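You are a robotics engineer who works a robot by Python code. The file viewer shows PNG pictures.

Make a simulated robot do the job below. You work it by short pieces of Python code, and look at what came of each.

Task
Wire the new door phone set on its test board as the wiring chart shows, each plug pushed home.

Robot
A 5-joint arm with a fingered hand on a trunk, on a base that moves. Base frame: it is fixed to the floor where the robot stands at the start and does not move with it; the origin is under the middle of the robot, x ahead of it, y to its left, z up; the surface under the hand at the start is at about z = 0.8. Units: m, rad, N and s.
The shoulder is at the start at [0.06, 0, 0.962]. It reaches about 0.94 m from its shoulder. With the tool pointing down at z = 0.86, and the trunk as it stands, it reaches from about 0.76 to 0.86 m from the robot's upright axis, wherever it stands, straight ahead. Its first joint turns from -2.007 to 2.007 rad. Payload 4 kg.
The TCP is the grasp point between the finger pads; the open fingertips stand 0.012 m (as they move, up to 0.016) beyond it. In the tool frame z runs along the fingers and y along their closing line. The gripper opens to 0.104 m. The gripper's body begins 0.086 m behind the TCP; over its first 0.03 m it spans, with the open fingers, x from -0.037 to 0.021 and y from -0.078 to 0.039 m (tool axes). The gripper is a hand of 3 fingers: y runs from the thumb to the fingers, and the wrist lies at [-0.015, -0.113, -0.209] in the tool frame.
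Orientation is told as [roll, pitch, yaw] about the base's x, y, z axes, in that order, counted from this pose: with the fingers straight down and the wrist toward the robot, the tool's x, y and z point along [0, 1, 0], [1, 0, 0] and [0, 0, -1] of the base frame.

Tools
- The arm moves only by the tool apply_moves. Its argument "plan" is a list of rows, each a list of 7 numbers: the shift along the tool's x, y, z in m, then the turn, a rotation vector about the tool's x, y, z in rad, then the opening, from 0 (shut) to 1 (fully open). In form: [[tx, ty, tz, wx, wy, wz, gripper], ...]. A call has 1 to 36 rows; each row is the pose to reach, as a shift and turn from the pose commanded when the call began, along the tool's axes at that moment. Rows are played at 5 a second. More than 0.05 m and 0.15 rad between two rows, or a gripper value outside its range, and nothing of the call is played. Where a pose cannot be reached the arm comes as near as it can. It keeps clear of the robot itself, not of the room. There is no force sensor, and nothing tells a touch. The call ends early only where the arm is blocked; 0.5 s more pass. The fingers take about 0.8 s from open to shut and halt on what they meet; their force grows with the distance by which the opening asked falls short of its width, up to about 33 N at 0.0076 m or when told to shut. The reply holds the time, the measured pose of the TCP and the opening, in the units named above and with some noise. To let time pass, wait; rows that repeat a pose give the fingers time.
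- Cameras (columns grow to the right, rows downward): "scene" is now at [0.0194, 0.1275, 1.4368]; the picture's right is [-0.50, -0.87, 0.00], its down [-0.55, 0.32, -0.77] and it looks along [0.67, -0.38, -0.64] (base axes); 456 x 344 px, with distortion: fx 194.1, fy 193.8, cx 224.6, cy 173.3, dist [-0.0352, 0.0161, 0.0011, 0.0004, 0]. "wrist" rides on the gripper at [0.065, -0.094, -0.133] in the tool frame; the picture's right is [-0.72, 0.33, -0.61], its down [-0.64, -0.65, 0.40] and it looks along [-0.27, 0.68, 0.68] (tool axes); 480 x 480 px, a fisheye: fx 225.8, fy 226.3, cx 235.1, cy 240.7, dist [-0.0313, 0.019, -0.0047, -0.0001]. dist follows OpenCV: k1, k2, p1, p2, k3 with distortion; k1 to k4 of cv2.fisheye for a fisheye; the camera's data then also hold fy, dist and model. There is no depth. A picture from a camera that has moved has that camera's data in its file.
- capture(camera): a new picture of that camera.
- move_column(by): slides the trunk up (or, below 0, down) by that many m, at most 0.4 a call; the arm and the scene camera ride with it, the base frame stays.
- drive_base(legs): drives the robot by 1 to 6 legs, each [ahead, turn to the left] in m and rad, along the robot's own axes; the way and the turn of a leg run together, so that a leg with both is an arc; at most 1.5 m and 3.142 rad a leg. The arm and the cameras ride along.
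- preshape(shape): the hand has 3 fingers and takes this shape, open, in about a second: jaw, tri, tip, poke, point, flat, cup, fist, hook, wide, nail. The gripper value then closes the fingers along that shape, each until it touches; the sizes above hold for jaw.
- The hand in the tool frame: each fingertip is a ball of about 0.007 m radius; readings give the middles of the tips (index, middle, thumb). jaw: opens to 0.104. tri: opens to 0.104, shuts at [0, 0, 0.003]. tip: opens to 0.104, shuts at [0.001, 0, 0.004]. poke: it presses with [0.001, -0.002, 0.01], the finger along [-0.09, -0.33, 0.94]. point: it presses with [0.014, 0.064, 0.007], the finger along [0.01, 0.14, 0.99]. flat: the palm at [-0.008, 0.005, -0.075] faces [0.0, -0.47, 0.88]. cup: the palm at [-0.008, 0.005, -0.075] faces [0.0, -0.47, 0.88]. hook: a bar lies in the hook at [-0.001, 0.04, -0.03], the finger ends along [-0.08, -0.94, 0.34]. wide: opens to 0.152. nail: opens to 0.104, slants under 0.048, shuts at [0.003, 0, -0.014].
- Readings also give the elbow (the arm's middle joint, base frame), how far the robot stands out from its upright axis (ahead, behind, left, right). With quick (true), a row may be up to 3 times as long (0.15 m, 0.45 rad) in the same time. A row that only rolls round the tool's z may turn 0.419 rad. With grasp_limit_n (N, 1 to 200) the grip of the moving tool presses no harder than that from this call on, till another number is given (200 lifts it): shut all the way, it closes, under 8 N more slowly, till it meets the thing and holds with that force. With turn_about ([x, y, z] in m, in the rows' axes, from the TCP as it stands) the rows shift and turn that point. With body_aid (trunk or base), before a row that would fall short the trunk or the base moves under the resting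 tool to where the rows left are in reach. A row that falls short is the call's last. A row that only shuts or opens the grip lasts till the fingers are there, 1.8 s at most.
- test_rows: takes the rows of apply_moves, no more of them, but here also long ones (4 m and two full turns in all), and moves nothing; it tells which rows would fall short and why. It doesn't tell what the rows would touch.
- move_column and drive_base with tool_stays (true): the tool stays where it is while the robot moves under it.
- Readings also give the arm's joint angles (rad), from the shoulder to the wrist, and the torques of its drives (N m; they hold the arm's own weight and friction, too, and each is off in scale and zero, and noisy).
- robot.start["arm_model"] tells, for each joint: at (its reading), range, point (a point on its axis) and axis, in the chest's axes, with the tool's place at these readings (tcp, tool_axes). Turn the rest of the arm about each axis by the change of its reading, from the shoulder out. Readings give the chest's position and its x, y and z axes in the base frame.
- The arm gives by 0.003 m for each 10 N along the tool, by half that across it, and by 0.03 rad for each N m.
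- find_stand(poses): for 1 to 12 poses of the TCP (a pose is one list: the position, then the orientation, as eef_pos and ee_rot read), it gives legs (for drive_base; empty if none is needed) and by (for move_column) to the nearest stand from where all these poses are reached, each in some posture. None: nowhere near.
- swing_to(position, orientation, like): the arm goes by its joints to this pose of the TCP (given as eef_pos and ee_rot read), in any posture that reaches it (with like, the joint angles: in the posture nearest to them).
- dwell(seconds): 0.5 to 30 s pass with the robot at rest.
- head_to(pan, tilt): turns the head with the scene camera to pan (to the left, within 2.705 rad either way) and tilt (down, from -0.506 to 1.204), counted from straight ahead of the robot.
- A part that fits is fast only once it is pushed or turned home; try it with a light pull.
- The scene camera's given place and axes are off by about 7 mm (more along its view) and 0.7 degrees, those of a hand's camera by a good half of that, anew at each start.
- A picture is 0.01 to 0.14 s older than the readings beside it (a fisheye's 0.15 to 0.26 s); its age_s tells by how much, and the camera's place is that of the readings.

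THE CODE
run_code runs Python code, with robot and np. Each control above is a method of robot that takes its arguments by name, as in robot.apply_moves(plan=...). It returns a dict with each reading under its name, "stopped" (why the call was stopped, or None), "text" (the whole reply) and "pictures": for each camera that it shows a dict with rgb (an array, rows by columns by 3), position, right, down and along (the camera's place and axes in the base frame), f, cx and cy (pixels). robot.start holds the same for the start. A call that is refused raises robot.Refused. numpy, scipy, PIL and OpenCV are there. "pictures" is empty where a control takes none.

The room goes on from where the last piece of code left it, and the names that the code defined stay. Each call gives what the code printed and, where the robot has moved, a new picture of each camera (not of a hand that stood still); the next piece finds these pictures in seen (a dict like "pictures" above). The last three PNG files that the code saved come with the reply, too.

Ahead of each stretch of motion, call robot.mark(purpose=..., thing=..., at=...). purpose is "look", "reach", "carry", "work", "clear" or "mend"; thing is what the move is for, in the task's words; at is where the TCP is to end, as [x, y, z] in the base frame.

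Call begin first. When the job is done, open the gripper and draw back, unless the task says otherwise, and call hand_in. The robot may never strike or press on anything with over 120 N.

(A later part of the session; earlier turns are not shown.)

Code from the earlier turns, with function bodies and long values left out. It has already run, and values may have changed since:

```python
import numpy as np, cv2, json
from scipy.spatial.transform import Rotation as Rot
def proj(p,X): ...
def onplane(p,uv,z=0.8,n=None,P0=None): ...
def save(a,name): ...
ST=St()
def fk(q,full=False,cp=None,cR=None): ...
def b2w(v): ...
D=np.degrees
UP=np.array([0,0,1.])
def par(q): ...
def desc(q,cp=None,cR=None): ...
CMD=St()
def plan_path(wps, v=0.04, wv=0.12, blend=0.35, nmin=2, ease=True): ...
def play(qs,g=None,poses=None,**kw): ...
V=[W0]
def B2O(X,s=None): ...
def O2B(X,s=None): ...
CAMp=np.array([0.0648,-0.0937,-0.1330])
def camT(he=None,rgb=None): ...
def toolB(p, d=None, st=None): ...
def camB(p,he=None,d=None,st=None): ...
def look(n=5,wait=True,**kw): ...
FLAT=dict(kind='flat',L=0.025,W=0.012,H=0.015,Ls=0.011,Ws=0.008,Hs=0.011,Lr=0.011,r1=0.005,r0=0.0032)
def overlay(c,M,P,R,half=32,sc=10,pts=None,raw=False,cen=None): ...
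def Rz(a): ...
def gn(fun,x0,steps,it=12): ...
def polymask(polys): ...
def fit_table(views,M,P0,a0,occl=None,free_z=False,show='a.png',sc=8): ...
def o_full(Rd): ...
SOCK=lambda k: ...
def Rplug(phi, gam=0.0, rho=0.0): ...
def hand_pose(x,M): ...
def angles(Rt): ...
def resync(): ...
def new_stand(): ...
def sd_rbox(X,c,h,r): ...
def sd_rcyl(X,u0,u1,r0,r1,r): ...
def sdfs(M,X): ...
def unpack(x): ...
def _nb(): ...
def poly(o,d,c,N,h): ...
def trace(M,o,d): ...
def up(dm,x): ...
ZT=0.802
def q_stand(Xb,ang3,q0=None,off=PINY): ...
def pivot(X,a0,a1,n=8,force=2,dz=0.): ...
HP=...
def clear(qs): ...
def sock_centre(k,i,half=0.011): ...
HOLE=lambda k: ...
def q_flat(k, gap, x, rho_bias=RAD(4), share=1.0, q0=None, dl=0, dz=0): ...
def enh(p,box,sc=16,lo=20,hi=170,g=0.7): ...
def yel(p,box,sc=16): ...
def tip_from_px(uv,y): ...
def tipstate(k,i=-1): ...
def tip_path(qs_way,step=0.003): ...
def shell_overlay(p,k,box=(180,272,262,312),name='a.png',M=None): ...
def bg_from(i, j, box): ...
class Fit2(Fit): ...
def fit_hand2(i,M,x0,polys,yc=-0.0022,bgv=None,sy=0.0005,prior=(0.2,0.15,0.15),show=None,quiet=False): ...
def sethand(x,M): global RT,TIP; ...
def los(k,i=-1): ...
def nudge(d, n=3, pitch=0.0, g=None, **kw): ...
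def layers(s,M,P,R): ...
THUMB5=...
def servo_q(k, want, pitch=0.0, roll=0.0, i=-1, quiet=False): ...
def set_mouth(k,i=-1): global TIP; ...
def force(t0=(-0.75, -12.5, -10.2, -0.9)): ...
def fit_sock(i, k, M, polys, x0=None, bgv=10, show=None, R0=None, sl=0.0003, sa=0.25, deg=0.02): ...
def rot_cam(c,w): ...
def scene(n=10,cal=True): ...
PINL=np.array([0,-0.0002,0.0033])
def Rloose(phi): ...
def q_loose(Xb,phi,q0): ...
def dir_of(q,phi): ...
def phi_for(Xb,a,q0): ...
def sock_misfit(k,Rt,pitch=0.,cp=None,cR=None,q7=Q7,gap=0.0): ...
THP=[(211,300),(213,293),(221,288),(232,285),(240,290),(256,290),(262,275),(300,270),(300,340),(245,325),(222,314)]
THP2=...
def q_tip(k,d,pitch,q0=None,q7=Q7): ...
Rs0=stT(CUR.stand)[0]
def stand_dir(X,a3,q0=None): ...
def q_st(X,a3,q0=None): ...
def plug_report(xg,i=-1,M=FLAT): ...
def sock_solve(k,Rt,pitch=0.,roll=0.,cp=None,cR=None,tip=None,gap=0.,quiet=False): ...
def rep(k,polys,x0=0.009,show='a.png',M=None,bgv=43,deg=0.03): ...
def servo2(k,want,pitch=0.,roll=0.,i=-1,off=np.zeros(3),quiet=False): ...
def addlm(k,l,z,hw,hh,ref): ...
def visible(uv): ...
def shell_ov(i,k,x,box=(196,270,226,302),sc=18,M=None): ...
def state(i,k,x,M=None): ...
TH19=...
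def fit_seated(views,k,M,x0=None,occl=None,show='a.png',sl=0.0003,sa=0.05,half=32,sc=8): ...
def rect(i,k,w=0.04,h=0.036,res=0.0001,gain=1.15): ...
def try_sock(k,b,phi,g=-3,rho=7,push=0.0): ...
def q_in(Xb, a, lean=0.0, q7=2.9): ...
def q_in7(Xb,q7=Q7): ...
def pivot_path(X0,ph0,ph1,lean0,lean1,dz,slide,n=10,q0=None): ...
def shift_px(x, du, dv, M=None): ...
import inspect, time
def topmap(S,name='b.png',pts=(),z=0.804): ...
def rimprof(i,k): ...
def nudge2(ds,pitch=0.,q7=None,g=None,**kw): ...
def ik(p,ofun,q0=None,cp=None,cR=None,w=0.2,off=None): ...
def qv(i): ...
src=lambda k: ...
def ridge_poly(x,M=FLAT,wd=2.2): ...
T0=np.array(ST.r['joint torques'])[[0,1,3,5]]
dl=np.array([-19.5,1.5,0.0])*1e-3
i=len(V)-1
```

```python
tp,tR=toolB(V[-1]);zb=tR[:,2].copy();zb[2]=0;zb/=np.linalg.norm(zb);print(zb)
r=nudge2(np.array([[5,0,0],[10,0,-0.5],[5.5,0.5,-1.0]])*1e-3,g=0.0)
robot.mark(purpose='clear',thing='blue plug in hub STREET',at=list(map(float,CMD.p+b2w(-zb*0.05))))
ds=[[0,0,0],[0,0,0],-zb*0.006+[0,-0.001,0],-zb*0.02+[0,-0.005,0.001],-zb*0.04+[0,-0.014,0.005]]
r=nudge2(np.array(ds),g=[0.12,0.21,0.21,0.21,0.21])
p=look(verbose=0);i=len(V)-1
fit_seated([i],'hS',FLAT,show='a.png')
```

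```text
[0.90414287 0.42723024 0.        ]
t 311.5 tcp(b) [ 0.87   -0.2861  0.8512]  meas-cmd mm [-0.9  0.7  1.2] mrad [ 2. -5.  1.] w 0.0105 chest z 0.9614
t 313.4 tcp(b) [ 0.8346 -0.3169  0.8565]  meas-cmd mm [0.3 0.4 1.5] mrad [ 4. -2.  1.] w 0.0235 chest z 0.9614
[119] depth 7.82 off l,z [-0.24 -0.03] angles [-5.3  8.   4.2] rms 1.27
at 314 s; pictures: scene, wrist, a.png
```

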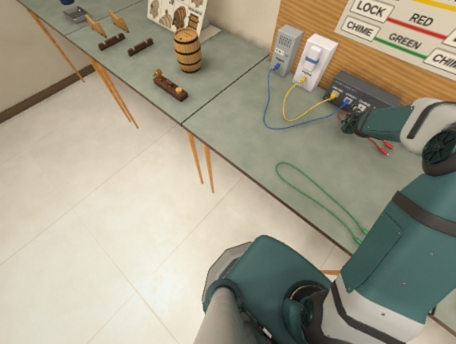

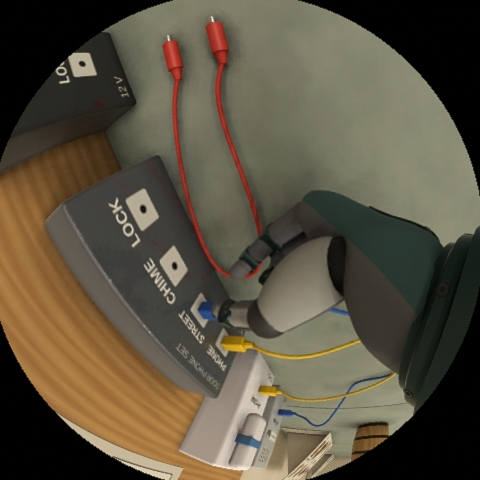

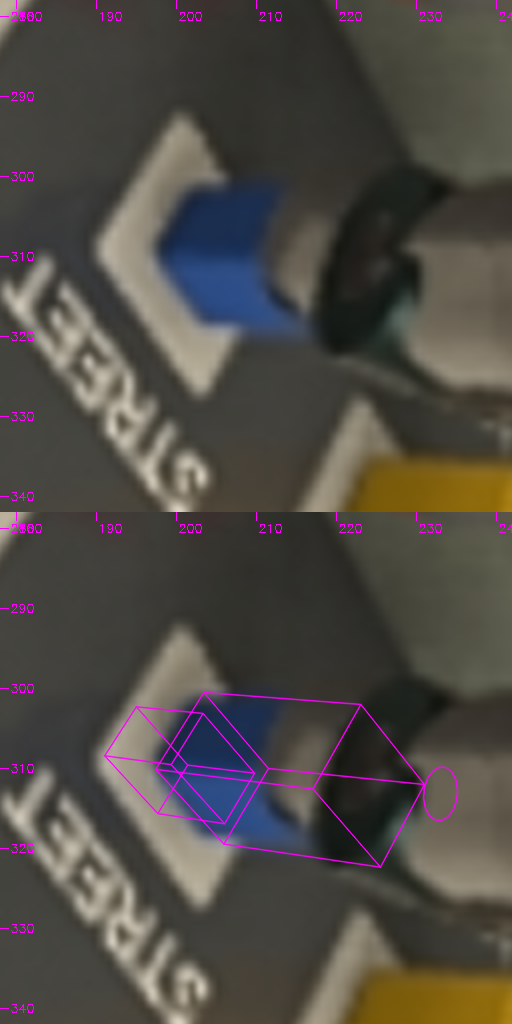

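```python
fit_seated([119],'hS',FLAT,occl={119:polymask([TH19])},show=None,sa=0.02)
save(enh(V[119],(150,5,240,95),sc=12,hi=220),'a.png')
```

```text
[119] depth 9.49 off l,z [0.03 0.09] angles [-0.2  0.1 -0.1] rms 0.89
at 314 s; pictures: a.png
```

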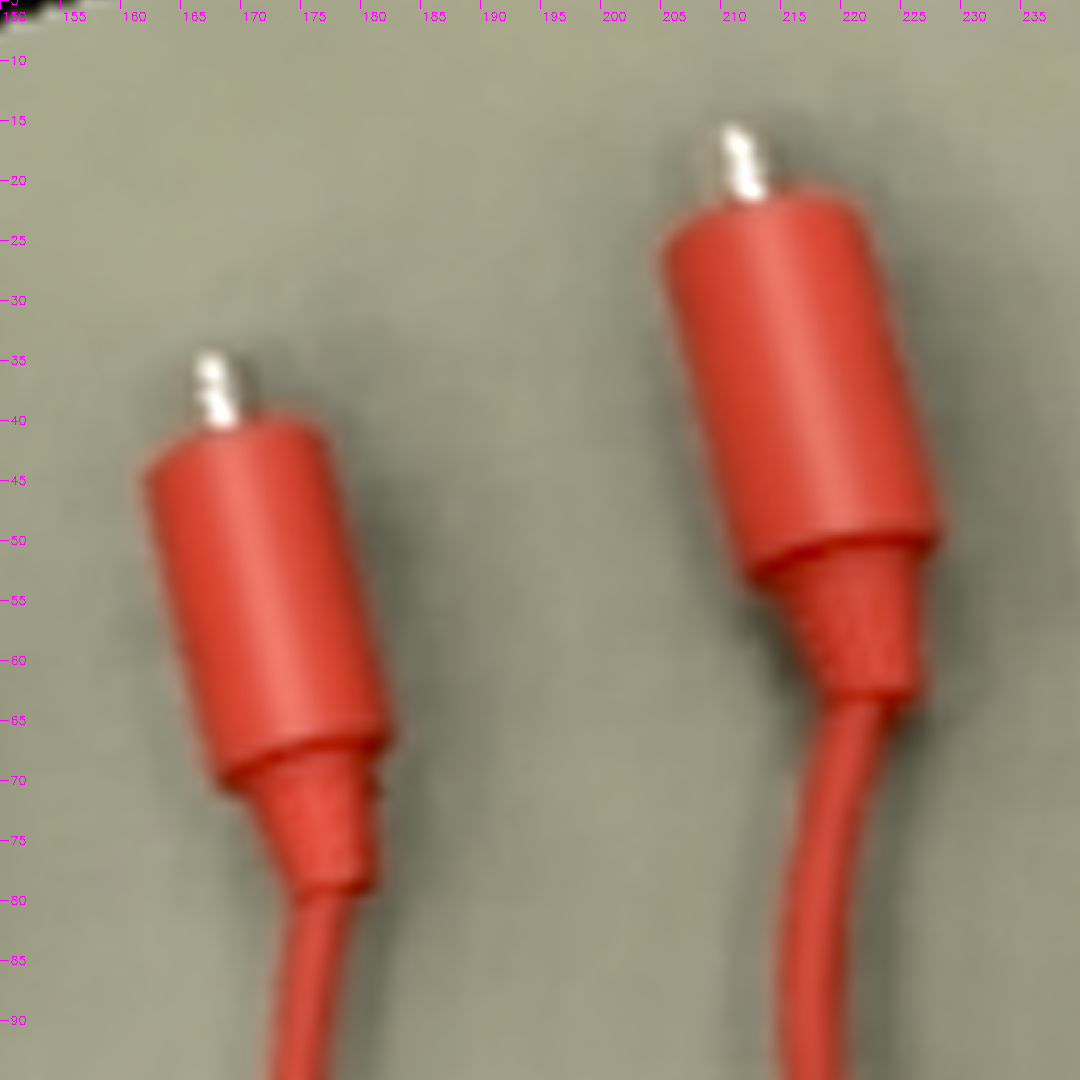

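```python
print([ (j,los('hP',j).round(2)) for j in (30,31,32,33,34,35,36,37,103,119)], los('hS',119))
save(np.hstack([rect(119,'hS',w=0.05,h=0.045,gain=1.3),rect(119,'hP',w=0.05,h=0.045,gain=1.3)]),'a.png')
for j in (87,103,108,119): fit_seated([j],'hP',FLAT,show=None,sa=0.02)
ROUND=dict(kind='round',L=0.026,W=0.0125,H=0.0125,Ls=0.009,Ws=0.0046,Hs=0.0046,Lr=0.010,r1=0.0048,r0=0.0033,rb=0.001,rs=0.001)
def seedplug(j,uf,ur,z=0.8075):
    c=camB(V[j]);a=onplane(c,np.array(uf,float),n=UP,P0=np.array([0,0,z]))[0];b=onplane(c,np.array(ur,float),n=UP,P0=np.array([0,0,z]))[0]
    return a,np.arctan2(a[1]-b[1],a[0]-b[0]),np.linalg.norm(a-b)
R1=seedplug(119,(213,24),(220,52));R2=seedplug(119,(169.5,42),(175,69));print(R1,R2)
```

```text
[(30, array([ 1.  ,  1.16, -1.06])), (31, array([ 1.  ,  1.19, -1.08])), (32, array([ 1.  ,  1.09, -1.  ])), (33, array([ 1.  ,  1.08, -1.01])), (34, array([ 1.  ,  1.1 , -1.08])), (35, array([ 1.  ,  1.11, -1.11])), (36, array([ 1.  ,  1.14, -1.14])), (37, array([ 1.  ,  1.12, -1.1 ])), (103, array([ 1.  ,  1.24, -0.87])), (119, array([ 1.  ,  1.39, -0.87]))] [ 1.          0.97800489 -0.86559335]
[87] depth 11.48 off l,z [0.1  0.17] angles [-3.  -2.3 -2.4] rms 0.86
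[103] depth 11.38 off l,z [0.11 0.06] angles [-3.  -1.2 -1.1] rms 0.84
[108] depth 11.35 off l,z [0.15 0.13] angles [-2.6 -1.3 -1.1] rms 0.84
[119] depth 11.23 off l,z [0.16 0.17] angles [-3.  -0.8 -0.7] rms 0.83
(array([ 0.79262079, -0.50746515,  0.8075    ]), np.float64(-1.7477429927046635), np.float64(0.026332629960499565)) (array([ 0.83108849, -0.51437182,  0.8075    ]), np.float64(-1.7700591005829822), np.float64(0.026805263140540367))
at 314 s; pictures: a.png
```

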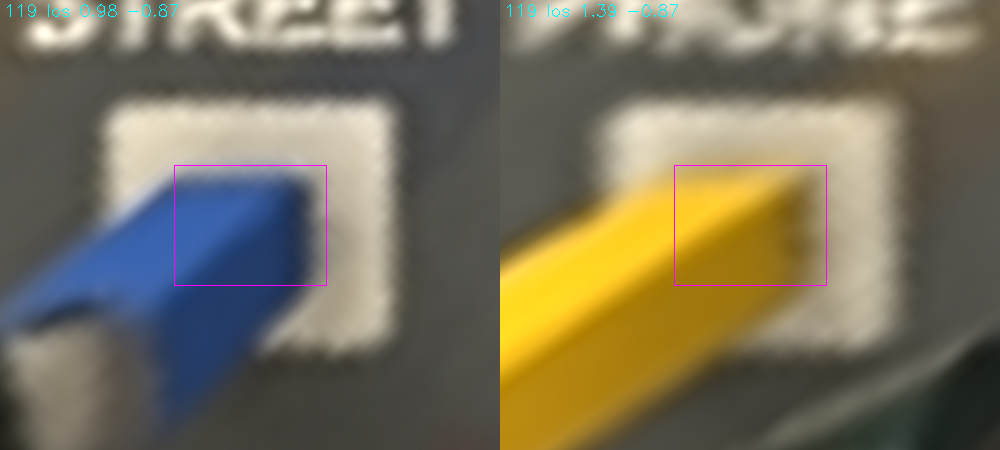

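```python
keys=['L','W','Ls','Ws','Lr','r1','r0']
def mk(x): 
    M=dict(ROUND);M.update(dict(zip(keys,x)));return M
def fit_dims(views,seeds,M0):
    x=np.r_[[M0[k] for k in keys],np.concatenate([np.r_[s[0][:2],s[1]] for s in seeds]),0.8075,np.zeros(2*len(views))]
    def pose(x,a,b): 
        o=7+3*a;v=8+3*len(seeds)+2*b
        return mk(x[:7]),np.array([x[o]+x[v],x[o+1]+x[v+1],x[7+3*len(seeds)]]),Rz(x[o+2])
    for rep_ in range(2):
        fs=[]
        for a in range(len(seeds)):
            for b,j in enumerate(views):
                f=Fit2(camB(V[j]),*pose(x,a,b),margin=3);f.setup(*pose(x,a,b));fs.append((a,b,f))
        x,e=gn(lambda x:np.concatenate([f.res(*pose(x,a,b)) for a,b,f in fs]+[4*x[8+3*len(seeds):]/0.0007]),x,[3e-4]*7+[4e-4,4e-4,0.02]*len(seeds)+[3e-4]+[3e-4]*(2*len(views)),it=5)
    print(dict(zip(keys,(x[:7]*1e3).round(2))),x[7:].round(4),e)
    save(np.vstack([np.hstack([overlay(camB(V[j]),*pose(x,a,b),half=26,sc=7) for b,j in enumerate(views)]) for a in range(len(seeds))]),'a.png')
    return x
t_=time.time();xd=fit_dims([119,107,86],[R1,R2],ROUND);print(time.time()-t_)
```

```text
{'L': np.float64(26.44), 'W': np.float64(11.77), 'Ls': np.float64(8.84), 'Ws': np.float64(1.09), 'Lr': np.float64(10.33), 'r1': np.float64(3.75), 'r0': np.float64(2.98)} [ 7.9180e-01 -5.0680e-01 -1.7472e+00  8.3080e-01 -5.1350e-01 -1.7453e+00
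  8.0810e-01  5.0000e-04 -1.0000e-04  1.0000e-04 -4.0000e-04 -0.0000e+00
 -1.0000e-04] 0.646091096642959
59.26472043991089
at 314 s; pictures: a.png
```

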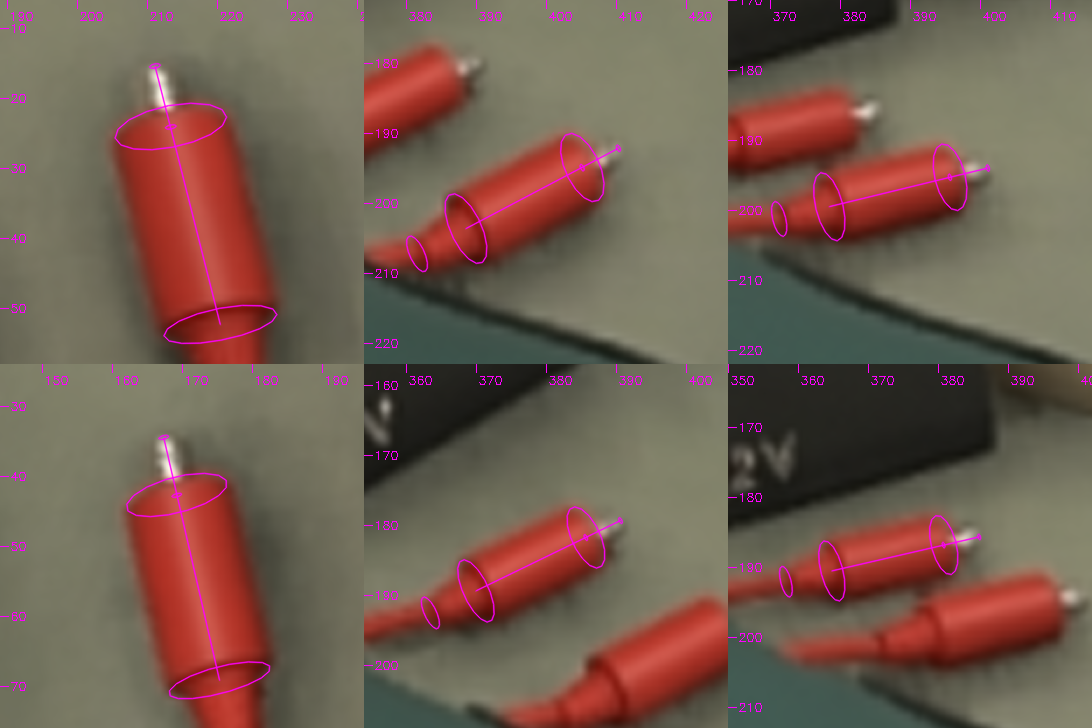

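```python
ROUND.update(L=0.0262,W=0.012,H=0.012,Ls=0.0093,Ws=0.0052,Hs=0.0052,Lr=0.0102,r1=0.0042,r0=0.003);RH=0.0032;ZR=0.808
RA=(np.array([0.7920,-0.5069,ZR]),-1.7472);RB=(np.array([0.8310,-0.5136,ZR]),-1.7453)
save(enh(V[83],(225,140,285,200),sc=14,hi=220),'b.png')
GA=seedplug(83,(239.5,156.5),(248,172),ZR);GB=seedplug(83,(251.5,154.5),(259,168),ZR);print(GA,GB)
GA=fit_table([83],ROUND,*GA[:2],show='a.png');GB=fit_table([83],ROUND,*GB[:2],show=None)
Xp=GA[0]-Rz(GA[1])[:,0]*0.016;Xp[2]=0.8098
ql=q_in7(Xp+UP*0.04,3.005);print(desc(ql));print(desc(q_in7(Xp,3.005)))
for k in ('hC','hL','lock','chime'):
    for ph in (45,55,65):
        Rt=Rplug(np.radians(ph),np.radians(2),0);X=HOLE(k).copy();X[2]=0.8505
        q,e=ik(B2O(X),lambda R,q:(Rs0@R@Rt[:,0])[1:],[-0.2,0.7,1.6,0.1,2.5],off=PINL+Rt[:,0]*0.025)
        P,R=fk(q);Xh=O2B(P+HP@R.T);c=O2B(P+R@CAMp)
        print(k,ph,q.round(2),'e %.4f'%e,'over bench %.0f'%((Xh[:,2].min()-ZT)*1e3),'-y elev %.0f'%D(np.arctan2(-R[2,1],(Rs0@R)[1,1])),'los',((X-c)/(X-c)[0]).round(2),'cam',c.round(3))
```

```text
(array([ 0.46675126, -0.58329318,  0.808     ]), np.float64(-1.841671515137776), np.float64(0.024457124485313314)) (array([ 0.42884819, -0.58034464,  0.808     ]), np.float64(-1.8558278206778316), np.float64(0.02376088047777025))
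plug front [ 0.4697 -0.5841  0.808 ] dir -94.3 rms 0.42
plug front [ 0.4303 -0.5809  0.808 ] dir -90.1 rms 0.54
q [0.08 0.3  2.03 1.51 3.  ] tcp [ 0.466 -0.566  0.853] tilt -5.1 ytilt 3.1 ydir 179.6 wrist [ 0.59  -0.57   1.057] elbow [ 0.31  -0.538  1.274] cam [ 0.566 -0.643  0.975]
q [0.08 0.38 2.05 1.41 3.  ] tcp [ 0.466 -0.566  0.813] tilt -5.1 ytilt 3.1 ydir 179.6 wrist [ 0.59  -0.57   1.017] elbow [ 0.334 -0.54   1.262] cam [ 0.566 -0.643  0.935]
hC 45 [-0.27  0.66  1.54  0.34  2.44] e 0.0000 over bench 27 -y elev 123 los [ 1.    0.95 -2.18] cam [ 0.816 -0.405  1.007]
hC 55 [-0.29  0.65  1.65  0.13  2.65] e 0.0000 over bench 18 -y elev 114 los [ 1.    0.86 -1.46] cam [ 0.793 -0.419  0.991]
hC 65 [-0.3   0.65  1.71 -0.04  2.9 ] e 0.0000 over bench 11 -y elev 102 los [ 1.    0.8  -1.01] cam [ 0.771 -0.431  0.969]
hL 45 [-0.19  0.63  1.59  0.34  2.34] e 0.0000 over bench 30 -y elev 126 los [ 1.    0.82 -2.22] cam [ 0.816 -0.452  1.011]
hL 55 [-0.2   0.62  1.69  0.14  2.54] e 0.0000 over bench 21 -y elev 118 los [ 1.    0.75 -1.52] cam [ 0.793 -0.465  0.997]
hL 65 [-0.22  0.62  1.76 -0.03  2.78] e 0.0000 over bench 13 -y elev 107 los [ 1.    0.7  -1.08] cam [ 0.771 -0.476  0.977]
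lock 45 [0.02 0.61 1.62 0.34 2.08] e 0.0000 over bench 35 -y elev 134 los [ 1.    0.5  -2.32] cam [ 0.816 -0.57   1.018]
lock 55 [0.02 0.59 1.72 0.15 2.26] e 0.0000 over bench 27 -y elev 128 los [ 1.    0.46 -1.63] cam [ 0.793 -0.578  1.007]
lock 65 [ 0.01  0.59  1.79 -0.02  2.47] e 0.0000 over bench 18 -y elev 120 los [ 1.    0.45 -1.21] cam [ 0.771 -0.587  0.992]
chime 45 [0.24 0.65 1.54 0.36 1.83] e 0.0000 over bench 38 -y elev 142 los [ 1.    0.17 -2.36] cam [ 0.816 -0.686  1.021]
chime 55 [0.23 0.63 1.65 0.15 1.98] e 0.0000 over bench 32 -y elev 138 los [ 1.    0.16 -1.68] cam [ 0.792 -0.689  1.012]
chime 65 [ 0.22  0.62  1.74 -0.03  2.16] e 0.0000 over bench 25 -y elev 133 los [ 1.    0.17 -1.27] cam [ 0.771 -0.694  1.   ]
at 314 s; pictures: b.png, a.png
```

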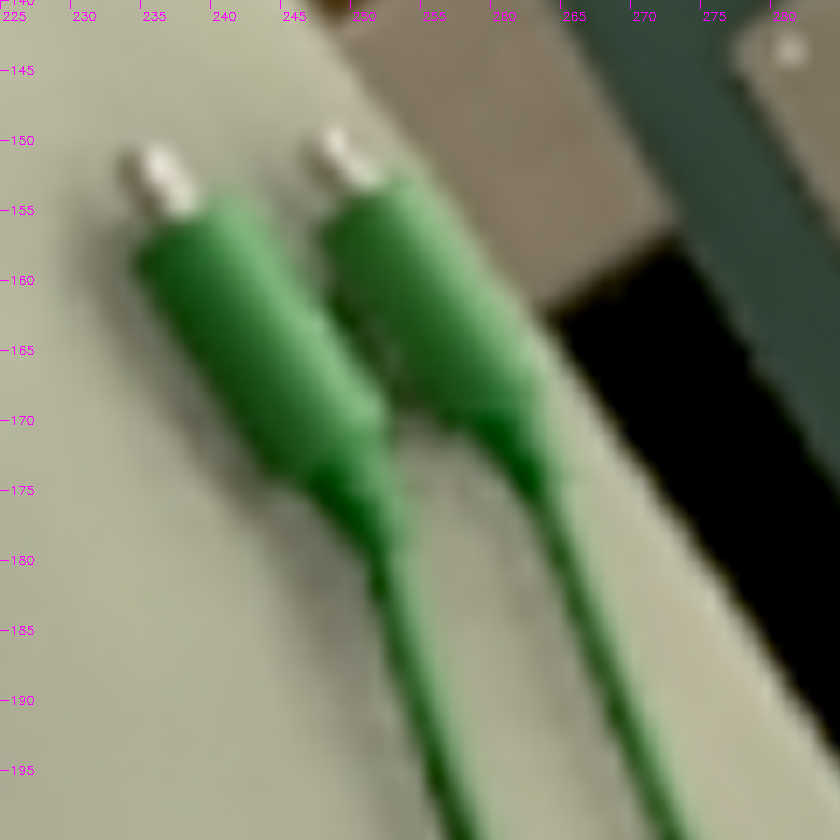

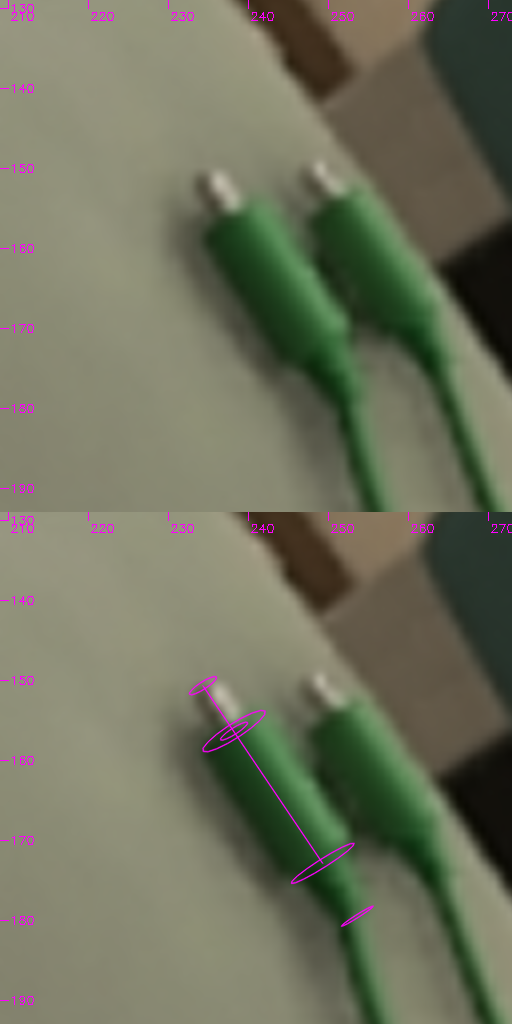

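```python
pl_=par(ql);p0=par(ST.q)
w1=np.r_[B2O(np.array([0.785,-0.35,0.915])),p0[3]+0.15,3.0]
w2=np.r_[B2O(np.array([0.53,-0.53,0.91])),pl_[3]-0.3,3.0]
qs=plan_path([w1,w2,pl_],v=0.045,wv=0.13);print(len(qs));clear(qs)
robot.mark(purpose='reach',thing='first green plug',at=list(map(float,fk(q_in7(Xp,3.005))[0])))
r=play(qs,0.19)
p=look(verbose=0);i=len(V)-1
GA=fit_table([i],ROUND,*GA,occl={i:polymask([TH19])},show='a.png')
GB=fit_table([i],ROUND,*GB,occl={i:polymask([TH19])},show='b.png')
```

```text
15
over bench mm [32. 64. 81. 91. 95. 95. 96. 95. 94. 93. 89. 81. 63. 48. 41.] to face mm [ 56.  82. 113. 141. 167. 194. 213. 224. 235. 245. 244. 243. 240. 238.
 238.]
t 317.3 tcp(b) [ 0.4647 -0.5665  0.8526]  meas-cmd mm [-1.  -0.7 -0.5] mrad [-2. -1.  0.] w 0.0185 chest z 0.9614
plug front [ 0.4701 -0.5844  0.808 ] dir -94.5 rms 0.33
plug front [ 0.431  -0.5809  0.808 ] dir -94.9 rms 0.35
at 318 s; pictures: scene, wrist, a.png, b.png
```

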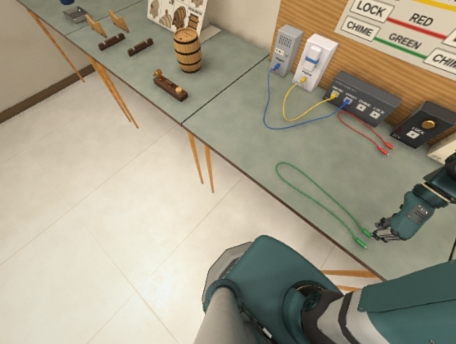

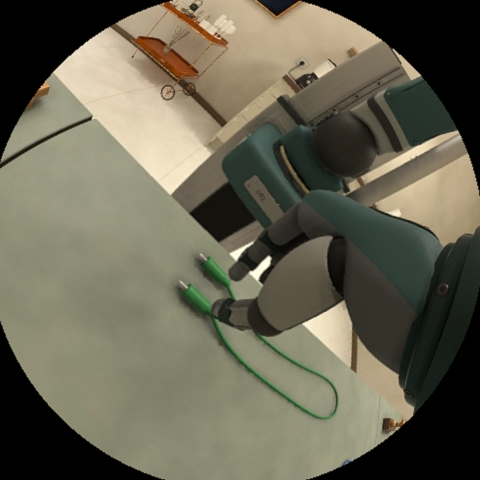

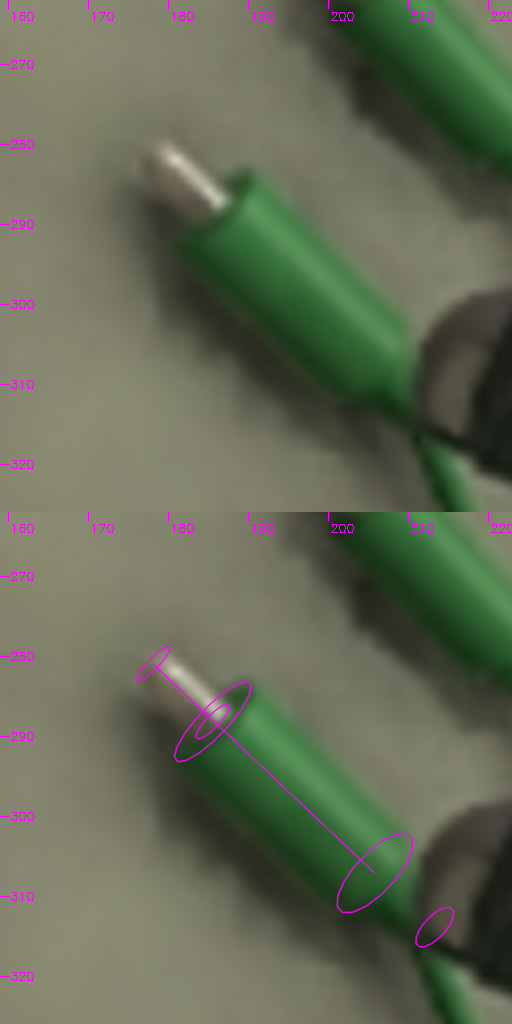

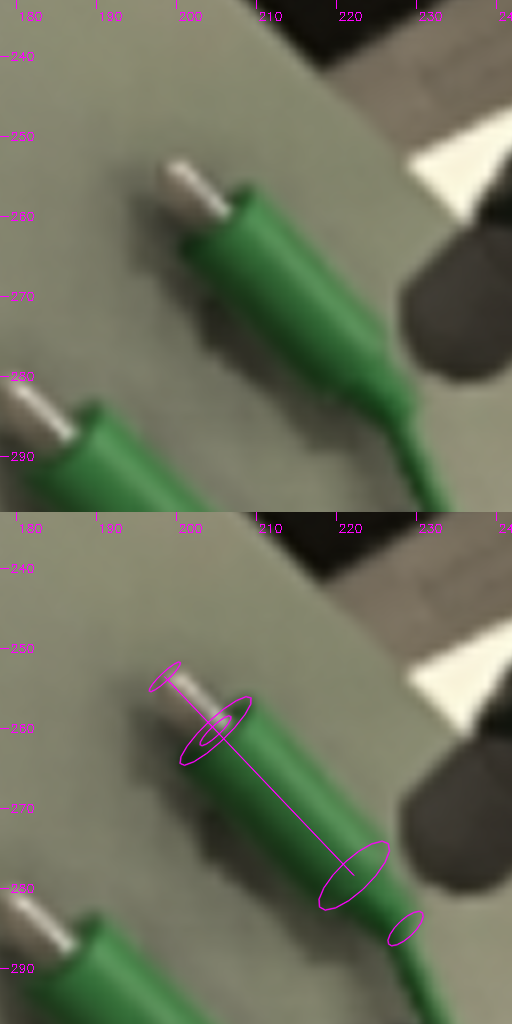

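```python
Xp=GA[0]-Rz(GA[1])[:,0]*0.016;Xp[2]=0.8098
qg=q_in7(Xp+[0.0012,0.0003,0],3.005)
qs=plan_path([par(qg)],v=0.016,wv=0.1);print(len(qs));clear(qs)
r=play(qs,0.2)
p=look(verbose=0);i=len(V)-1
tp,tR=toolB(p);print('pinch',(tp+tR@PINL).round(4),'want',Xp.round(4),ST.r['fingertips'],ST.r['joint torques'])
Pf,af=fit_table([i],ROUND,*GA,occl={i:polymask([TH19])},show='a.png')
print('pinch in plug',((tp+tR@PINL-Pf)@Rz(af)*1e3).round(1))
```

```text
5
over bench mm [35. 24. 13.  5.  1.] to face mm [238. 237. 237. 237. 236.]
t 319.1 tcp(b) [ 0.4665 -0.5655  0.8132]  meas-cmd mm [-0.9  0.4  0.1] mrad [-2. -1. -0.] w 0.0189 chest z 0.9614
pinch [ 0.472 -0.568  0.81 ] want [ 0.4714 -0.5684  0.8098] [[0.0002, 0.0173, 0.0044], [-0.0088, -0.0026, -0.0476], [0.0002, -0.0195, 0.0037]] [-0.75, -8.11, 0.05, -7.41, 0.08, 0.72, 0.12]
plug front [ 0.4705 -0.5844  0.808 ] dir -94.4 rms 0.42
pinch in plug [-16.4   0.3   2. ]
at 320 s; pictures: scene, wrist, a.png
```

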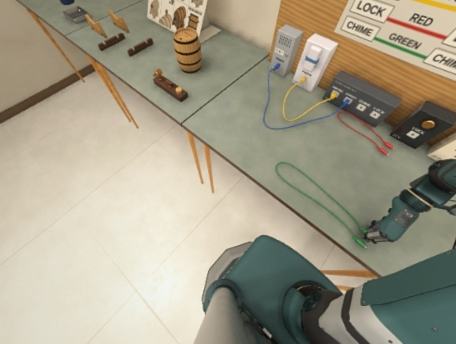

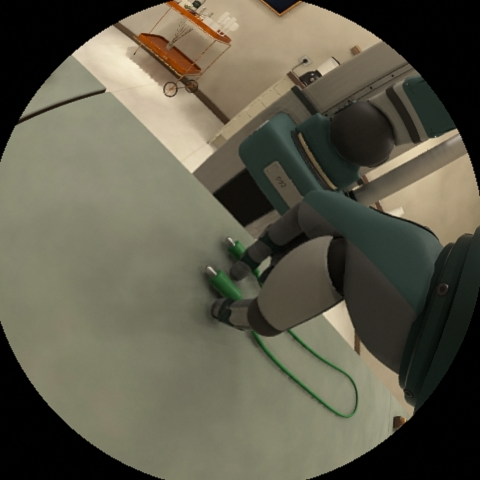

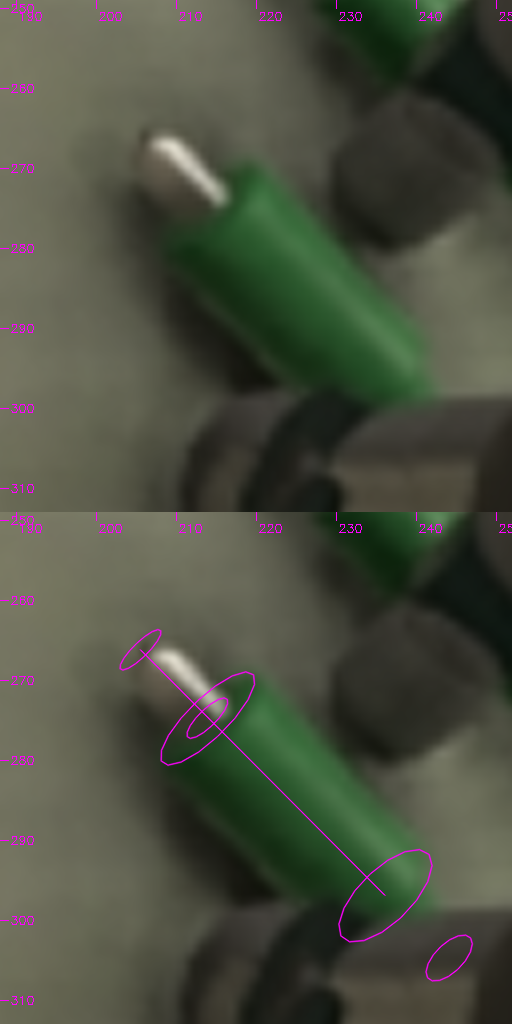

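```python
qg2=q_in7(Xp+[0.001,0.0003,-0.0012],3.005)
r=play([qg2,qg2],[0.17,0.0],grasp_limit_n=6)
p=look(verbose=0);i=len(V)-1
tp,tR=toolB(p);print('pinch',(tp+tR@PINL).round(4),ST.r['fingertips'],ST.r['joint torques'])
Pf,af=fit_table([i],ROUND,Pf,af,occl={i:polymask([THP])},show='a.png')
print('pinch in plug',((tp+tR@PINL-Pf)@Rz(af)*1e3).round(1))
Rt=tR.T@Rz(af);an=angles(Rt);xg=np.r_[tR.T@(Pf-tp)-Rt[:,0]*0.015,an];print(xg[:3]*1e3,D(an))
```

```text
t 320.7 tcp(b) [ 0.467  -0.5653  0.8127]  meas-cmd mm [-0.2  0.6  0.8] mrad [-1. -3. -1.] w 0.0076 chest z 0.9614
pinch [ 0.4722 -0.5679  0.8092] [[0.0014, 0.0084, 0.0044], [-0.0093, -0.0022, -0.0534], [-0.0002, -0.0126, 0.0032]] [-0.59, -7.51, 0.42, -6.15, 0.14, 0.6, 0.13]
plug front [ 0.4749 -0.5853  0.808 ] dir -89.3 rms 0.38
pinch in plug [-17.5  -2.4   1.2]
[ 2.53589883 -2.71190022  4.13850865] [-4.85596859  0.38690068  2.95929013]
at 321 s; pictures: scene, wrist, a.png
```

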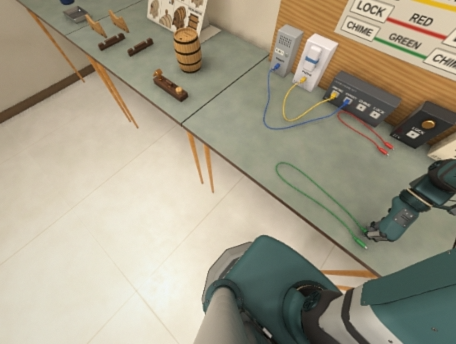

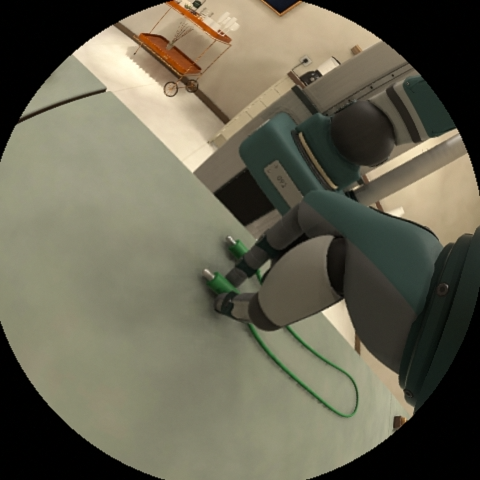

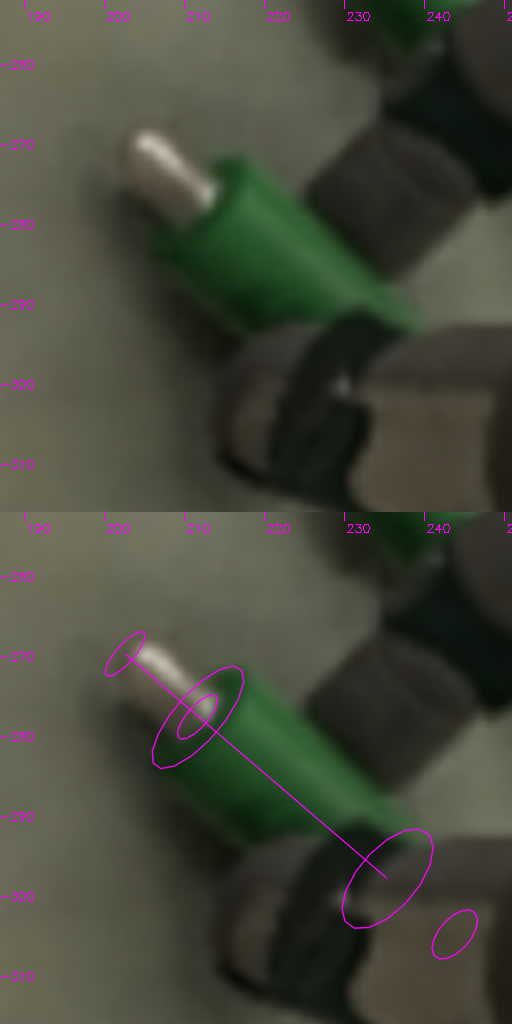

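```python
X0=np.array([0.68,-0.42,0.8100])
qa=q_st(X0+UP*0.002,np.radians([6,0,3]),[-0.2,0.5,1.9,0,0.2]);pa=par(qa);p0=par(ST.q);print(desc(qa))
qe=q_st(X0,np.radians([62,0,3]),[-0.2,0.6,2.3,-1.0,1.1]);print(desc(qe))
w1=p0.copy();w1[:3]=B2O(np.array([0.49,-0.565,0.865]));w1[4]=2.8;w1[3]-=0.08
w2=np.r_[B2O(np.array([0.62,-0.535,0.87])),3.1,1.6]
w3=pa.copy();w3[:3]+=b2w(np.array([-0.005,-0.03,0.04]));w3[4]+=0.12;w3[3]+=0.05
qs=plan_path([w1,w2,w3,pa],v=0.03,wv=0.135);print(len(qs));clear(qs)
robot.mark(purpose='carry',thing='first green plug (turn it round and lay it for the regrip)',at=list(map(float,fk(qa)[0])))
r=play(qs[:2],0.0)
p=look(verbose=0);i=len(V)-1;print(ST.r['fingertips'])
def fit_round(i,x0,yc=None,sy=0.0003,bgv=None,polys=None,prior=(0.3,0.2),M=None):
    M=M or ROUND;c=camT(rgb=V[i]['rgb']);x=np.array(x0[:5],float);occ=polymask(polys or [THP2]);yc=x[1] if yc is None else yc;f6=lambda x:np.r_[x,0]
    for rep_ in range(2):
        f=Fit2(c,*hand_pose(f6(x),M),occl=occ,margin=3);f.setup(*hand_pose(f6(x),M),bg=None if bgv is None else bg_from(i,bgv,f.box))
        x,e=gn(lambda x:np.r_[f.res(*hand_pose(f6(x),M)),4*(x[1]-yc)/sy,4*(x[3:5]-np.array(x0[3:5]))/prior],x,[3e-4]*3+[0.015,0.015],it=12)
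    x=f6(x);_,Pt,Rt=hand_pose(x,M);tip=Pt+Rt[:,0]*M['Ls']
    print('v',i,'grip mm',(x[:3]*1e3).round(1),'phi %.1f gam %.1f'%tuple(D(x[3:5])),'rms %.2f'%e,'tip px',proj(c,tip)[0].round(2),'pinch in plug',((PINL-Pt)@Rt*1e3).round(1))
    return x
xg=fit_round(i,xg,yc=-0.002,polys=[THP])
save(overlay(camT(rgb=p['rgb']*1.3),*hand_pose(xg,ROUND),raw=True),'a.png')
```

```text
q [-0.19  0.31  2.18 -0.05  0.16] tcp [ 0.677 -0.42   0.815] tilt 6.0 ytilt 3.0 ydir 1.7 wrist [ 0.554 -0.461  1.016] elbow [ 0.311 -0.5    1.273] cam [ 0.574 -0.373  0.949]
q [-0.15  0.52  2.48 -1.08  1.22] tcp [ 0.675 -0.422  0.812] tilt 62.0 ytilt 3.0 ydir -41.7 wrist [ 0.459 -0.487  0.89 ] elbow [ 0.374 -0.497  1.237] cam [ 0.542 -0.42   0.926]
28
over bench mm [13. 38. 46. 50. 51. 51. 51. 52. 52. 52. 52. 52. 52. 51. 50. 50. 49. 48.
 47. 46. 46. 45. 43. 41. 38. 28. 11.  3.] to face mm [237. 238. 239. 241. 242. 235. 226. 217. 209. 202. 197. 194. 192. 193.
 195. 199. 204. 202. 194. 187. 182. 177. 174. 173. 172. 172. 170. 169.]
t 322.1 tcp(b) [ 0.4812 -0.5638  0.8503]  meas-cmd mm [-0.2 -0.5 -1.1] mrad [-2. -1.  0.] w 0.0063 chest z 0.9618
[[0.0007, 0.0105, 0.0038], [-0.0081, -0.002, -0.0576], [-0.0002, -0.0126, 0.0032]]
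v 123 grip mm [ 2.  -2.   5.4] phi -4.7 gam -1.5 rms 0.88 tip px [203.09 269.21] pinch in plug [-16.7  -1.9   2.3]
at 323 s; pictures: scene, wrist, a.png
```

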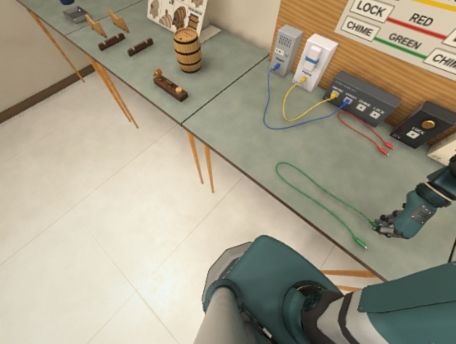

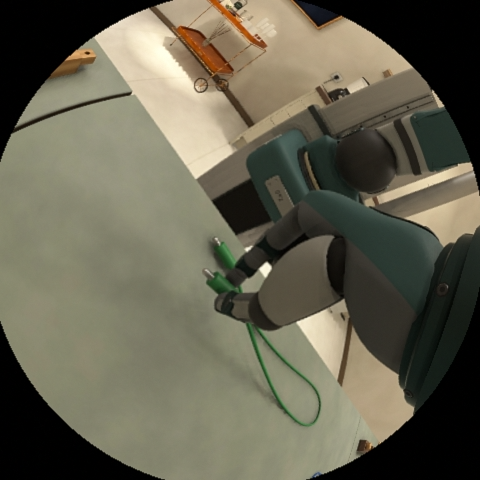

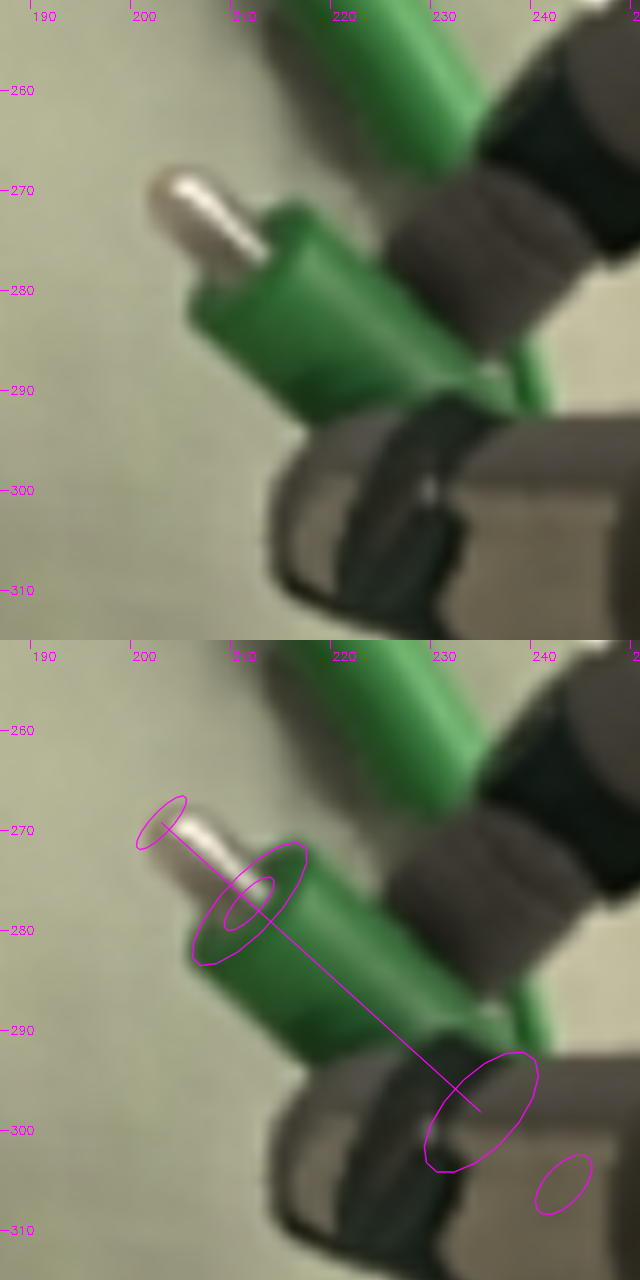

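```python
ROUND.update(Ls=0.0093,Ws=0.0055,Hs=0.0055,rs=0.0022,rb=0.0008)
r=play(qs[2:],0.0)
p=look(verbose=0);i=len(V)-1;print(ST.r['fingertips'])
xg=fit_round(i,xg,yc=-0.002,polys=[THP]);plug_report(xg,M=ROUND)
save(overlay(camT(rgb=p['rgb']*1.3),*hand_pose(xg,ROUND),raw=True),'a.png')
```

```text
t 328.2 tcp(b) [ 0.6756 -0.4231  0.8143]  meas-cmd mm [-0.6 -1.3 -1.4] mrad [ 4. -4. -4.] w 0.0062 chest z 0.9619
[[0.0007, 0.0105, 0.0038], [-0.0081, -0.002, -0.0576], [-0.0002, -0.0126, 0.0032]]
v 124 grip mm [ 1.1 -2.   7.3] phi -2.9 gam -7.0 rms 1.13 tip px [203.53 268.68] pinch in plug [-15.7  -1.9   4. ]
plug front [ 0.6775 -0.4065  0.8099] dir 85.6 pitch 9.4 roll -2.1 pinch [ 0.678  -0.4227  0.8114] pinch in plug [-15.7  -1.9   4. ]
at 329 s; pictures: scene, wrist, a.png
```

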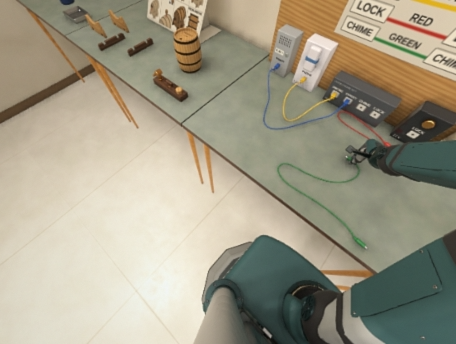

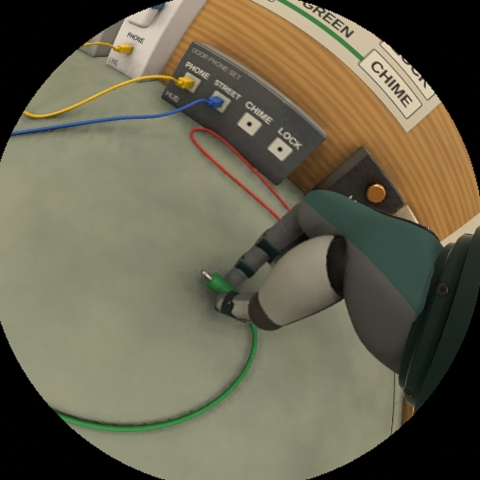

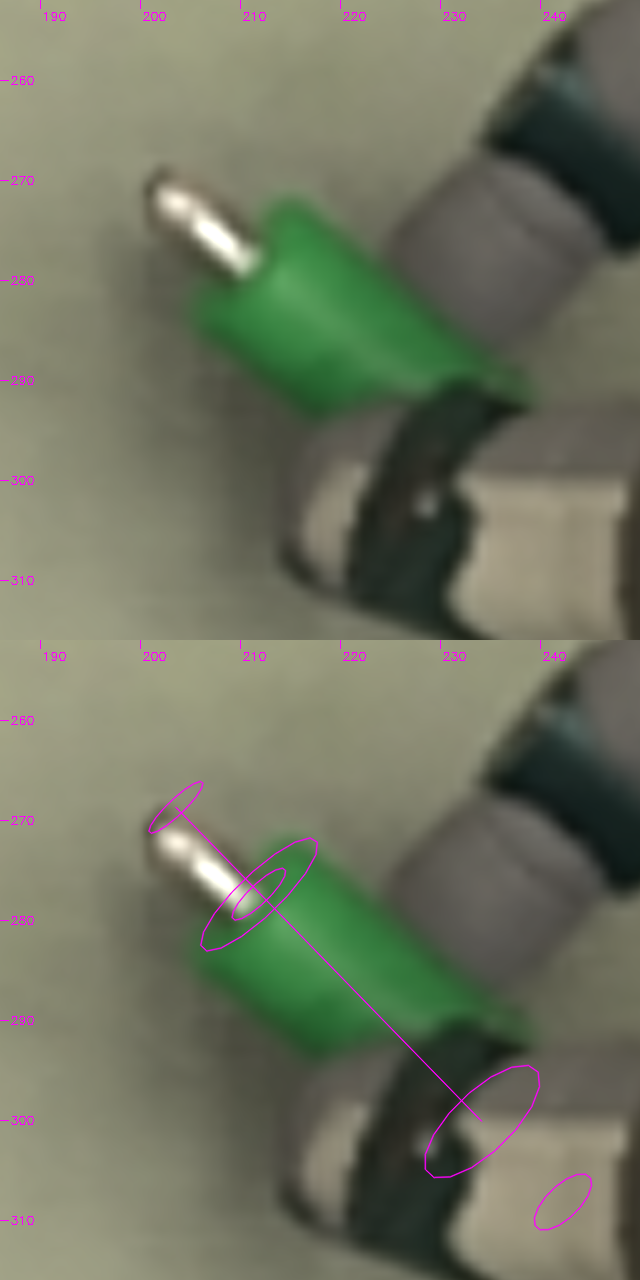

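```python
X0[2]=0.8100
qs=[q_st(X0,np.radians([7,0,3]),qa)]+pivot_path(X0,np.radians(7),np.radians(62),np.radians(3),np.radians(3),0.0,0.004,n=13,q0=qa)
Rs_=[CMD.R]+[fk(q)[1] for q in qs];st=[np.linalg.norm(Rot.from_matrix(a.T@b).as_rotvec()) for a,b in zip(Rs_[:-1],Rs_[1:])];print(np.round(st,3))
if max(st)>0.148:
    qs=[q_st(X0,np.radians([7,0,3]),qa)]+pivot_path(X0,np.radians(7),np.radians(62),np.radians(3),np.radians(3),0.0,0.004,n=15,q0=qa)
robot.mark(purpose='work',thing='first green plug (regrip on the bench)',at=list(map(float,fk(qs[-1])[0])))
r=play(qs,0.0,grasp_limit_n=1.5)
p=look(verbose=0);i=len(V)-1;print(ST.r['fingertips'],ST.r['joint torques'])
_lay=Fit2.layers
def layers(s,M,P,R):
    if M['kind']=='flat': return _lay0(s,M,P,R)
    idx,part,N,X=trace(M,R.T@(s.c['position']-P),s.rays@R)
    if getattr(s,'clip',None) is not None:
        k=(X@R.T+P)@s.clip[0]<s.clip[1];idx,part,N,X=idx[k],part[k],N[k],X[k]
    A=np.zeros((len(s.rays),24),np.float32);A[:,0]=1;A[idx,0]=0
    vd=R.T@(s.c['position']-P);vd[0]=0;vd/=np.linalg.norm(vd)
    for k in(0,1):
        m=part==k;n=N[m];t=n[:,1]*vd[2]-n[:,2]*vd[1];e=1-n[:,0]**2
        A[idx[m],1+6*k:7+6*k]=np.c_[1-e,e,t,t*t,t**3,e*X[m,0]*50]
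        if k==1: A[idx[m],14:19]=np.exp(-((t[:,None]-np.array([-0.6,-0.3,0,0.3,0.6]))/0.22)**2)*e[:,None]
    m=part==2;n=N[m];t=n[:,1]*vd[2]-n[:,2]*vd[1];A[idx[m],13]=1;A[idx[m],19]=t;A[idx[m],20]=t*t
    A=A[:,:21].reshape(s.sh[0],s.ss,s.sh[1],s.ss,-1).mean((1,3))
    return cv2.GaussianBlur(A,(0,0),s.blur)
if '_lay0' not in globals(): _lay0=_lay
Fit2.layers=layers
fit_round(i-1,np.r_[0.002,-0.002,0.005,-0.05,0],yc=-0.002,polys=[THP])
xg=fit_round(i,np.r_[0.0,-0.0015,0.005,np.radians(61),0.02],yc=-0.0015);plug_report(xg,M=ROUND)
save(overlay(camT(rgb=p['rgb']*1.3),*hand_pose(xg,ROUND),raw=True),'a.png')
```

```text
[0.026 0.064 0.124 0.119 0.113 0.107 0.102 0.097 0.093 0.09  0.087 0.085
 0.084 0.041]
t 331.8 tcp(b) [ 0.677  -0.4256  0.8108]  meas-cmd mm [-0.9 -0.8 -0.8] mrad [-2. -1.  3.] w 0.0093 chest z 0.9618
[[0.0007, 0.0105, 0.0038], [-0.008, -0.0032, -0.0515], [0.0002, -0.0129, 0.0039]] [-0.74, -8.22, 0.03, -4.93, 0.1, -0.96, 0.06]
v 124 grip mm [ 1.7 -2.   6.7] phi 0.5 gam -2.8 rms 0.54 tip px [201.3  270.28] pinch in plug [-16.6  -1.9   3.4]
v 125 grip mm [-2.1 -1.5  8.8] phi 62.5 gam 5.0 rms 0.33 tip px [201.3  293.37] pinch in plug [-19.   -1.    4.4]
plug front [ 0.6922 -0.4059  0.806 ] dir 53.9 pitch -0.8 roll -3.1 pinch [ 0.6817 -0.4217  0.8108] pinch in plug [-19.   -1.    4.4]
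at 332 s; pictures: scene, wrist, a.png
```

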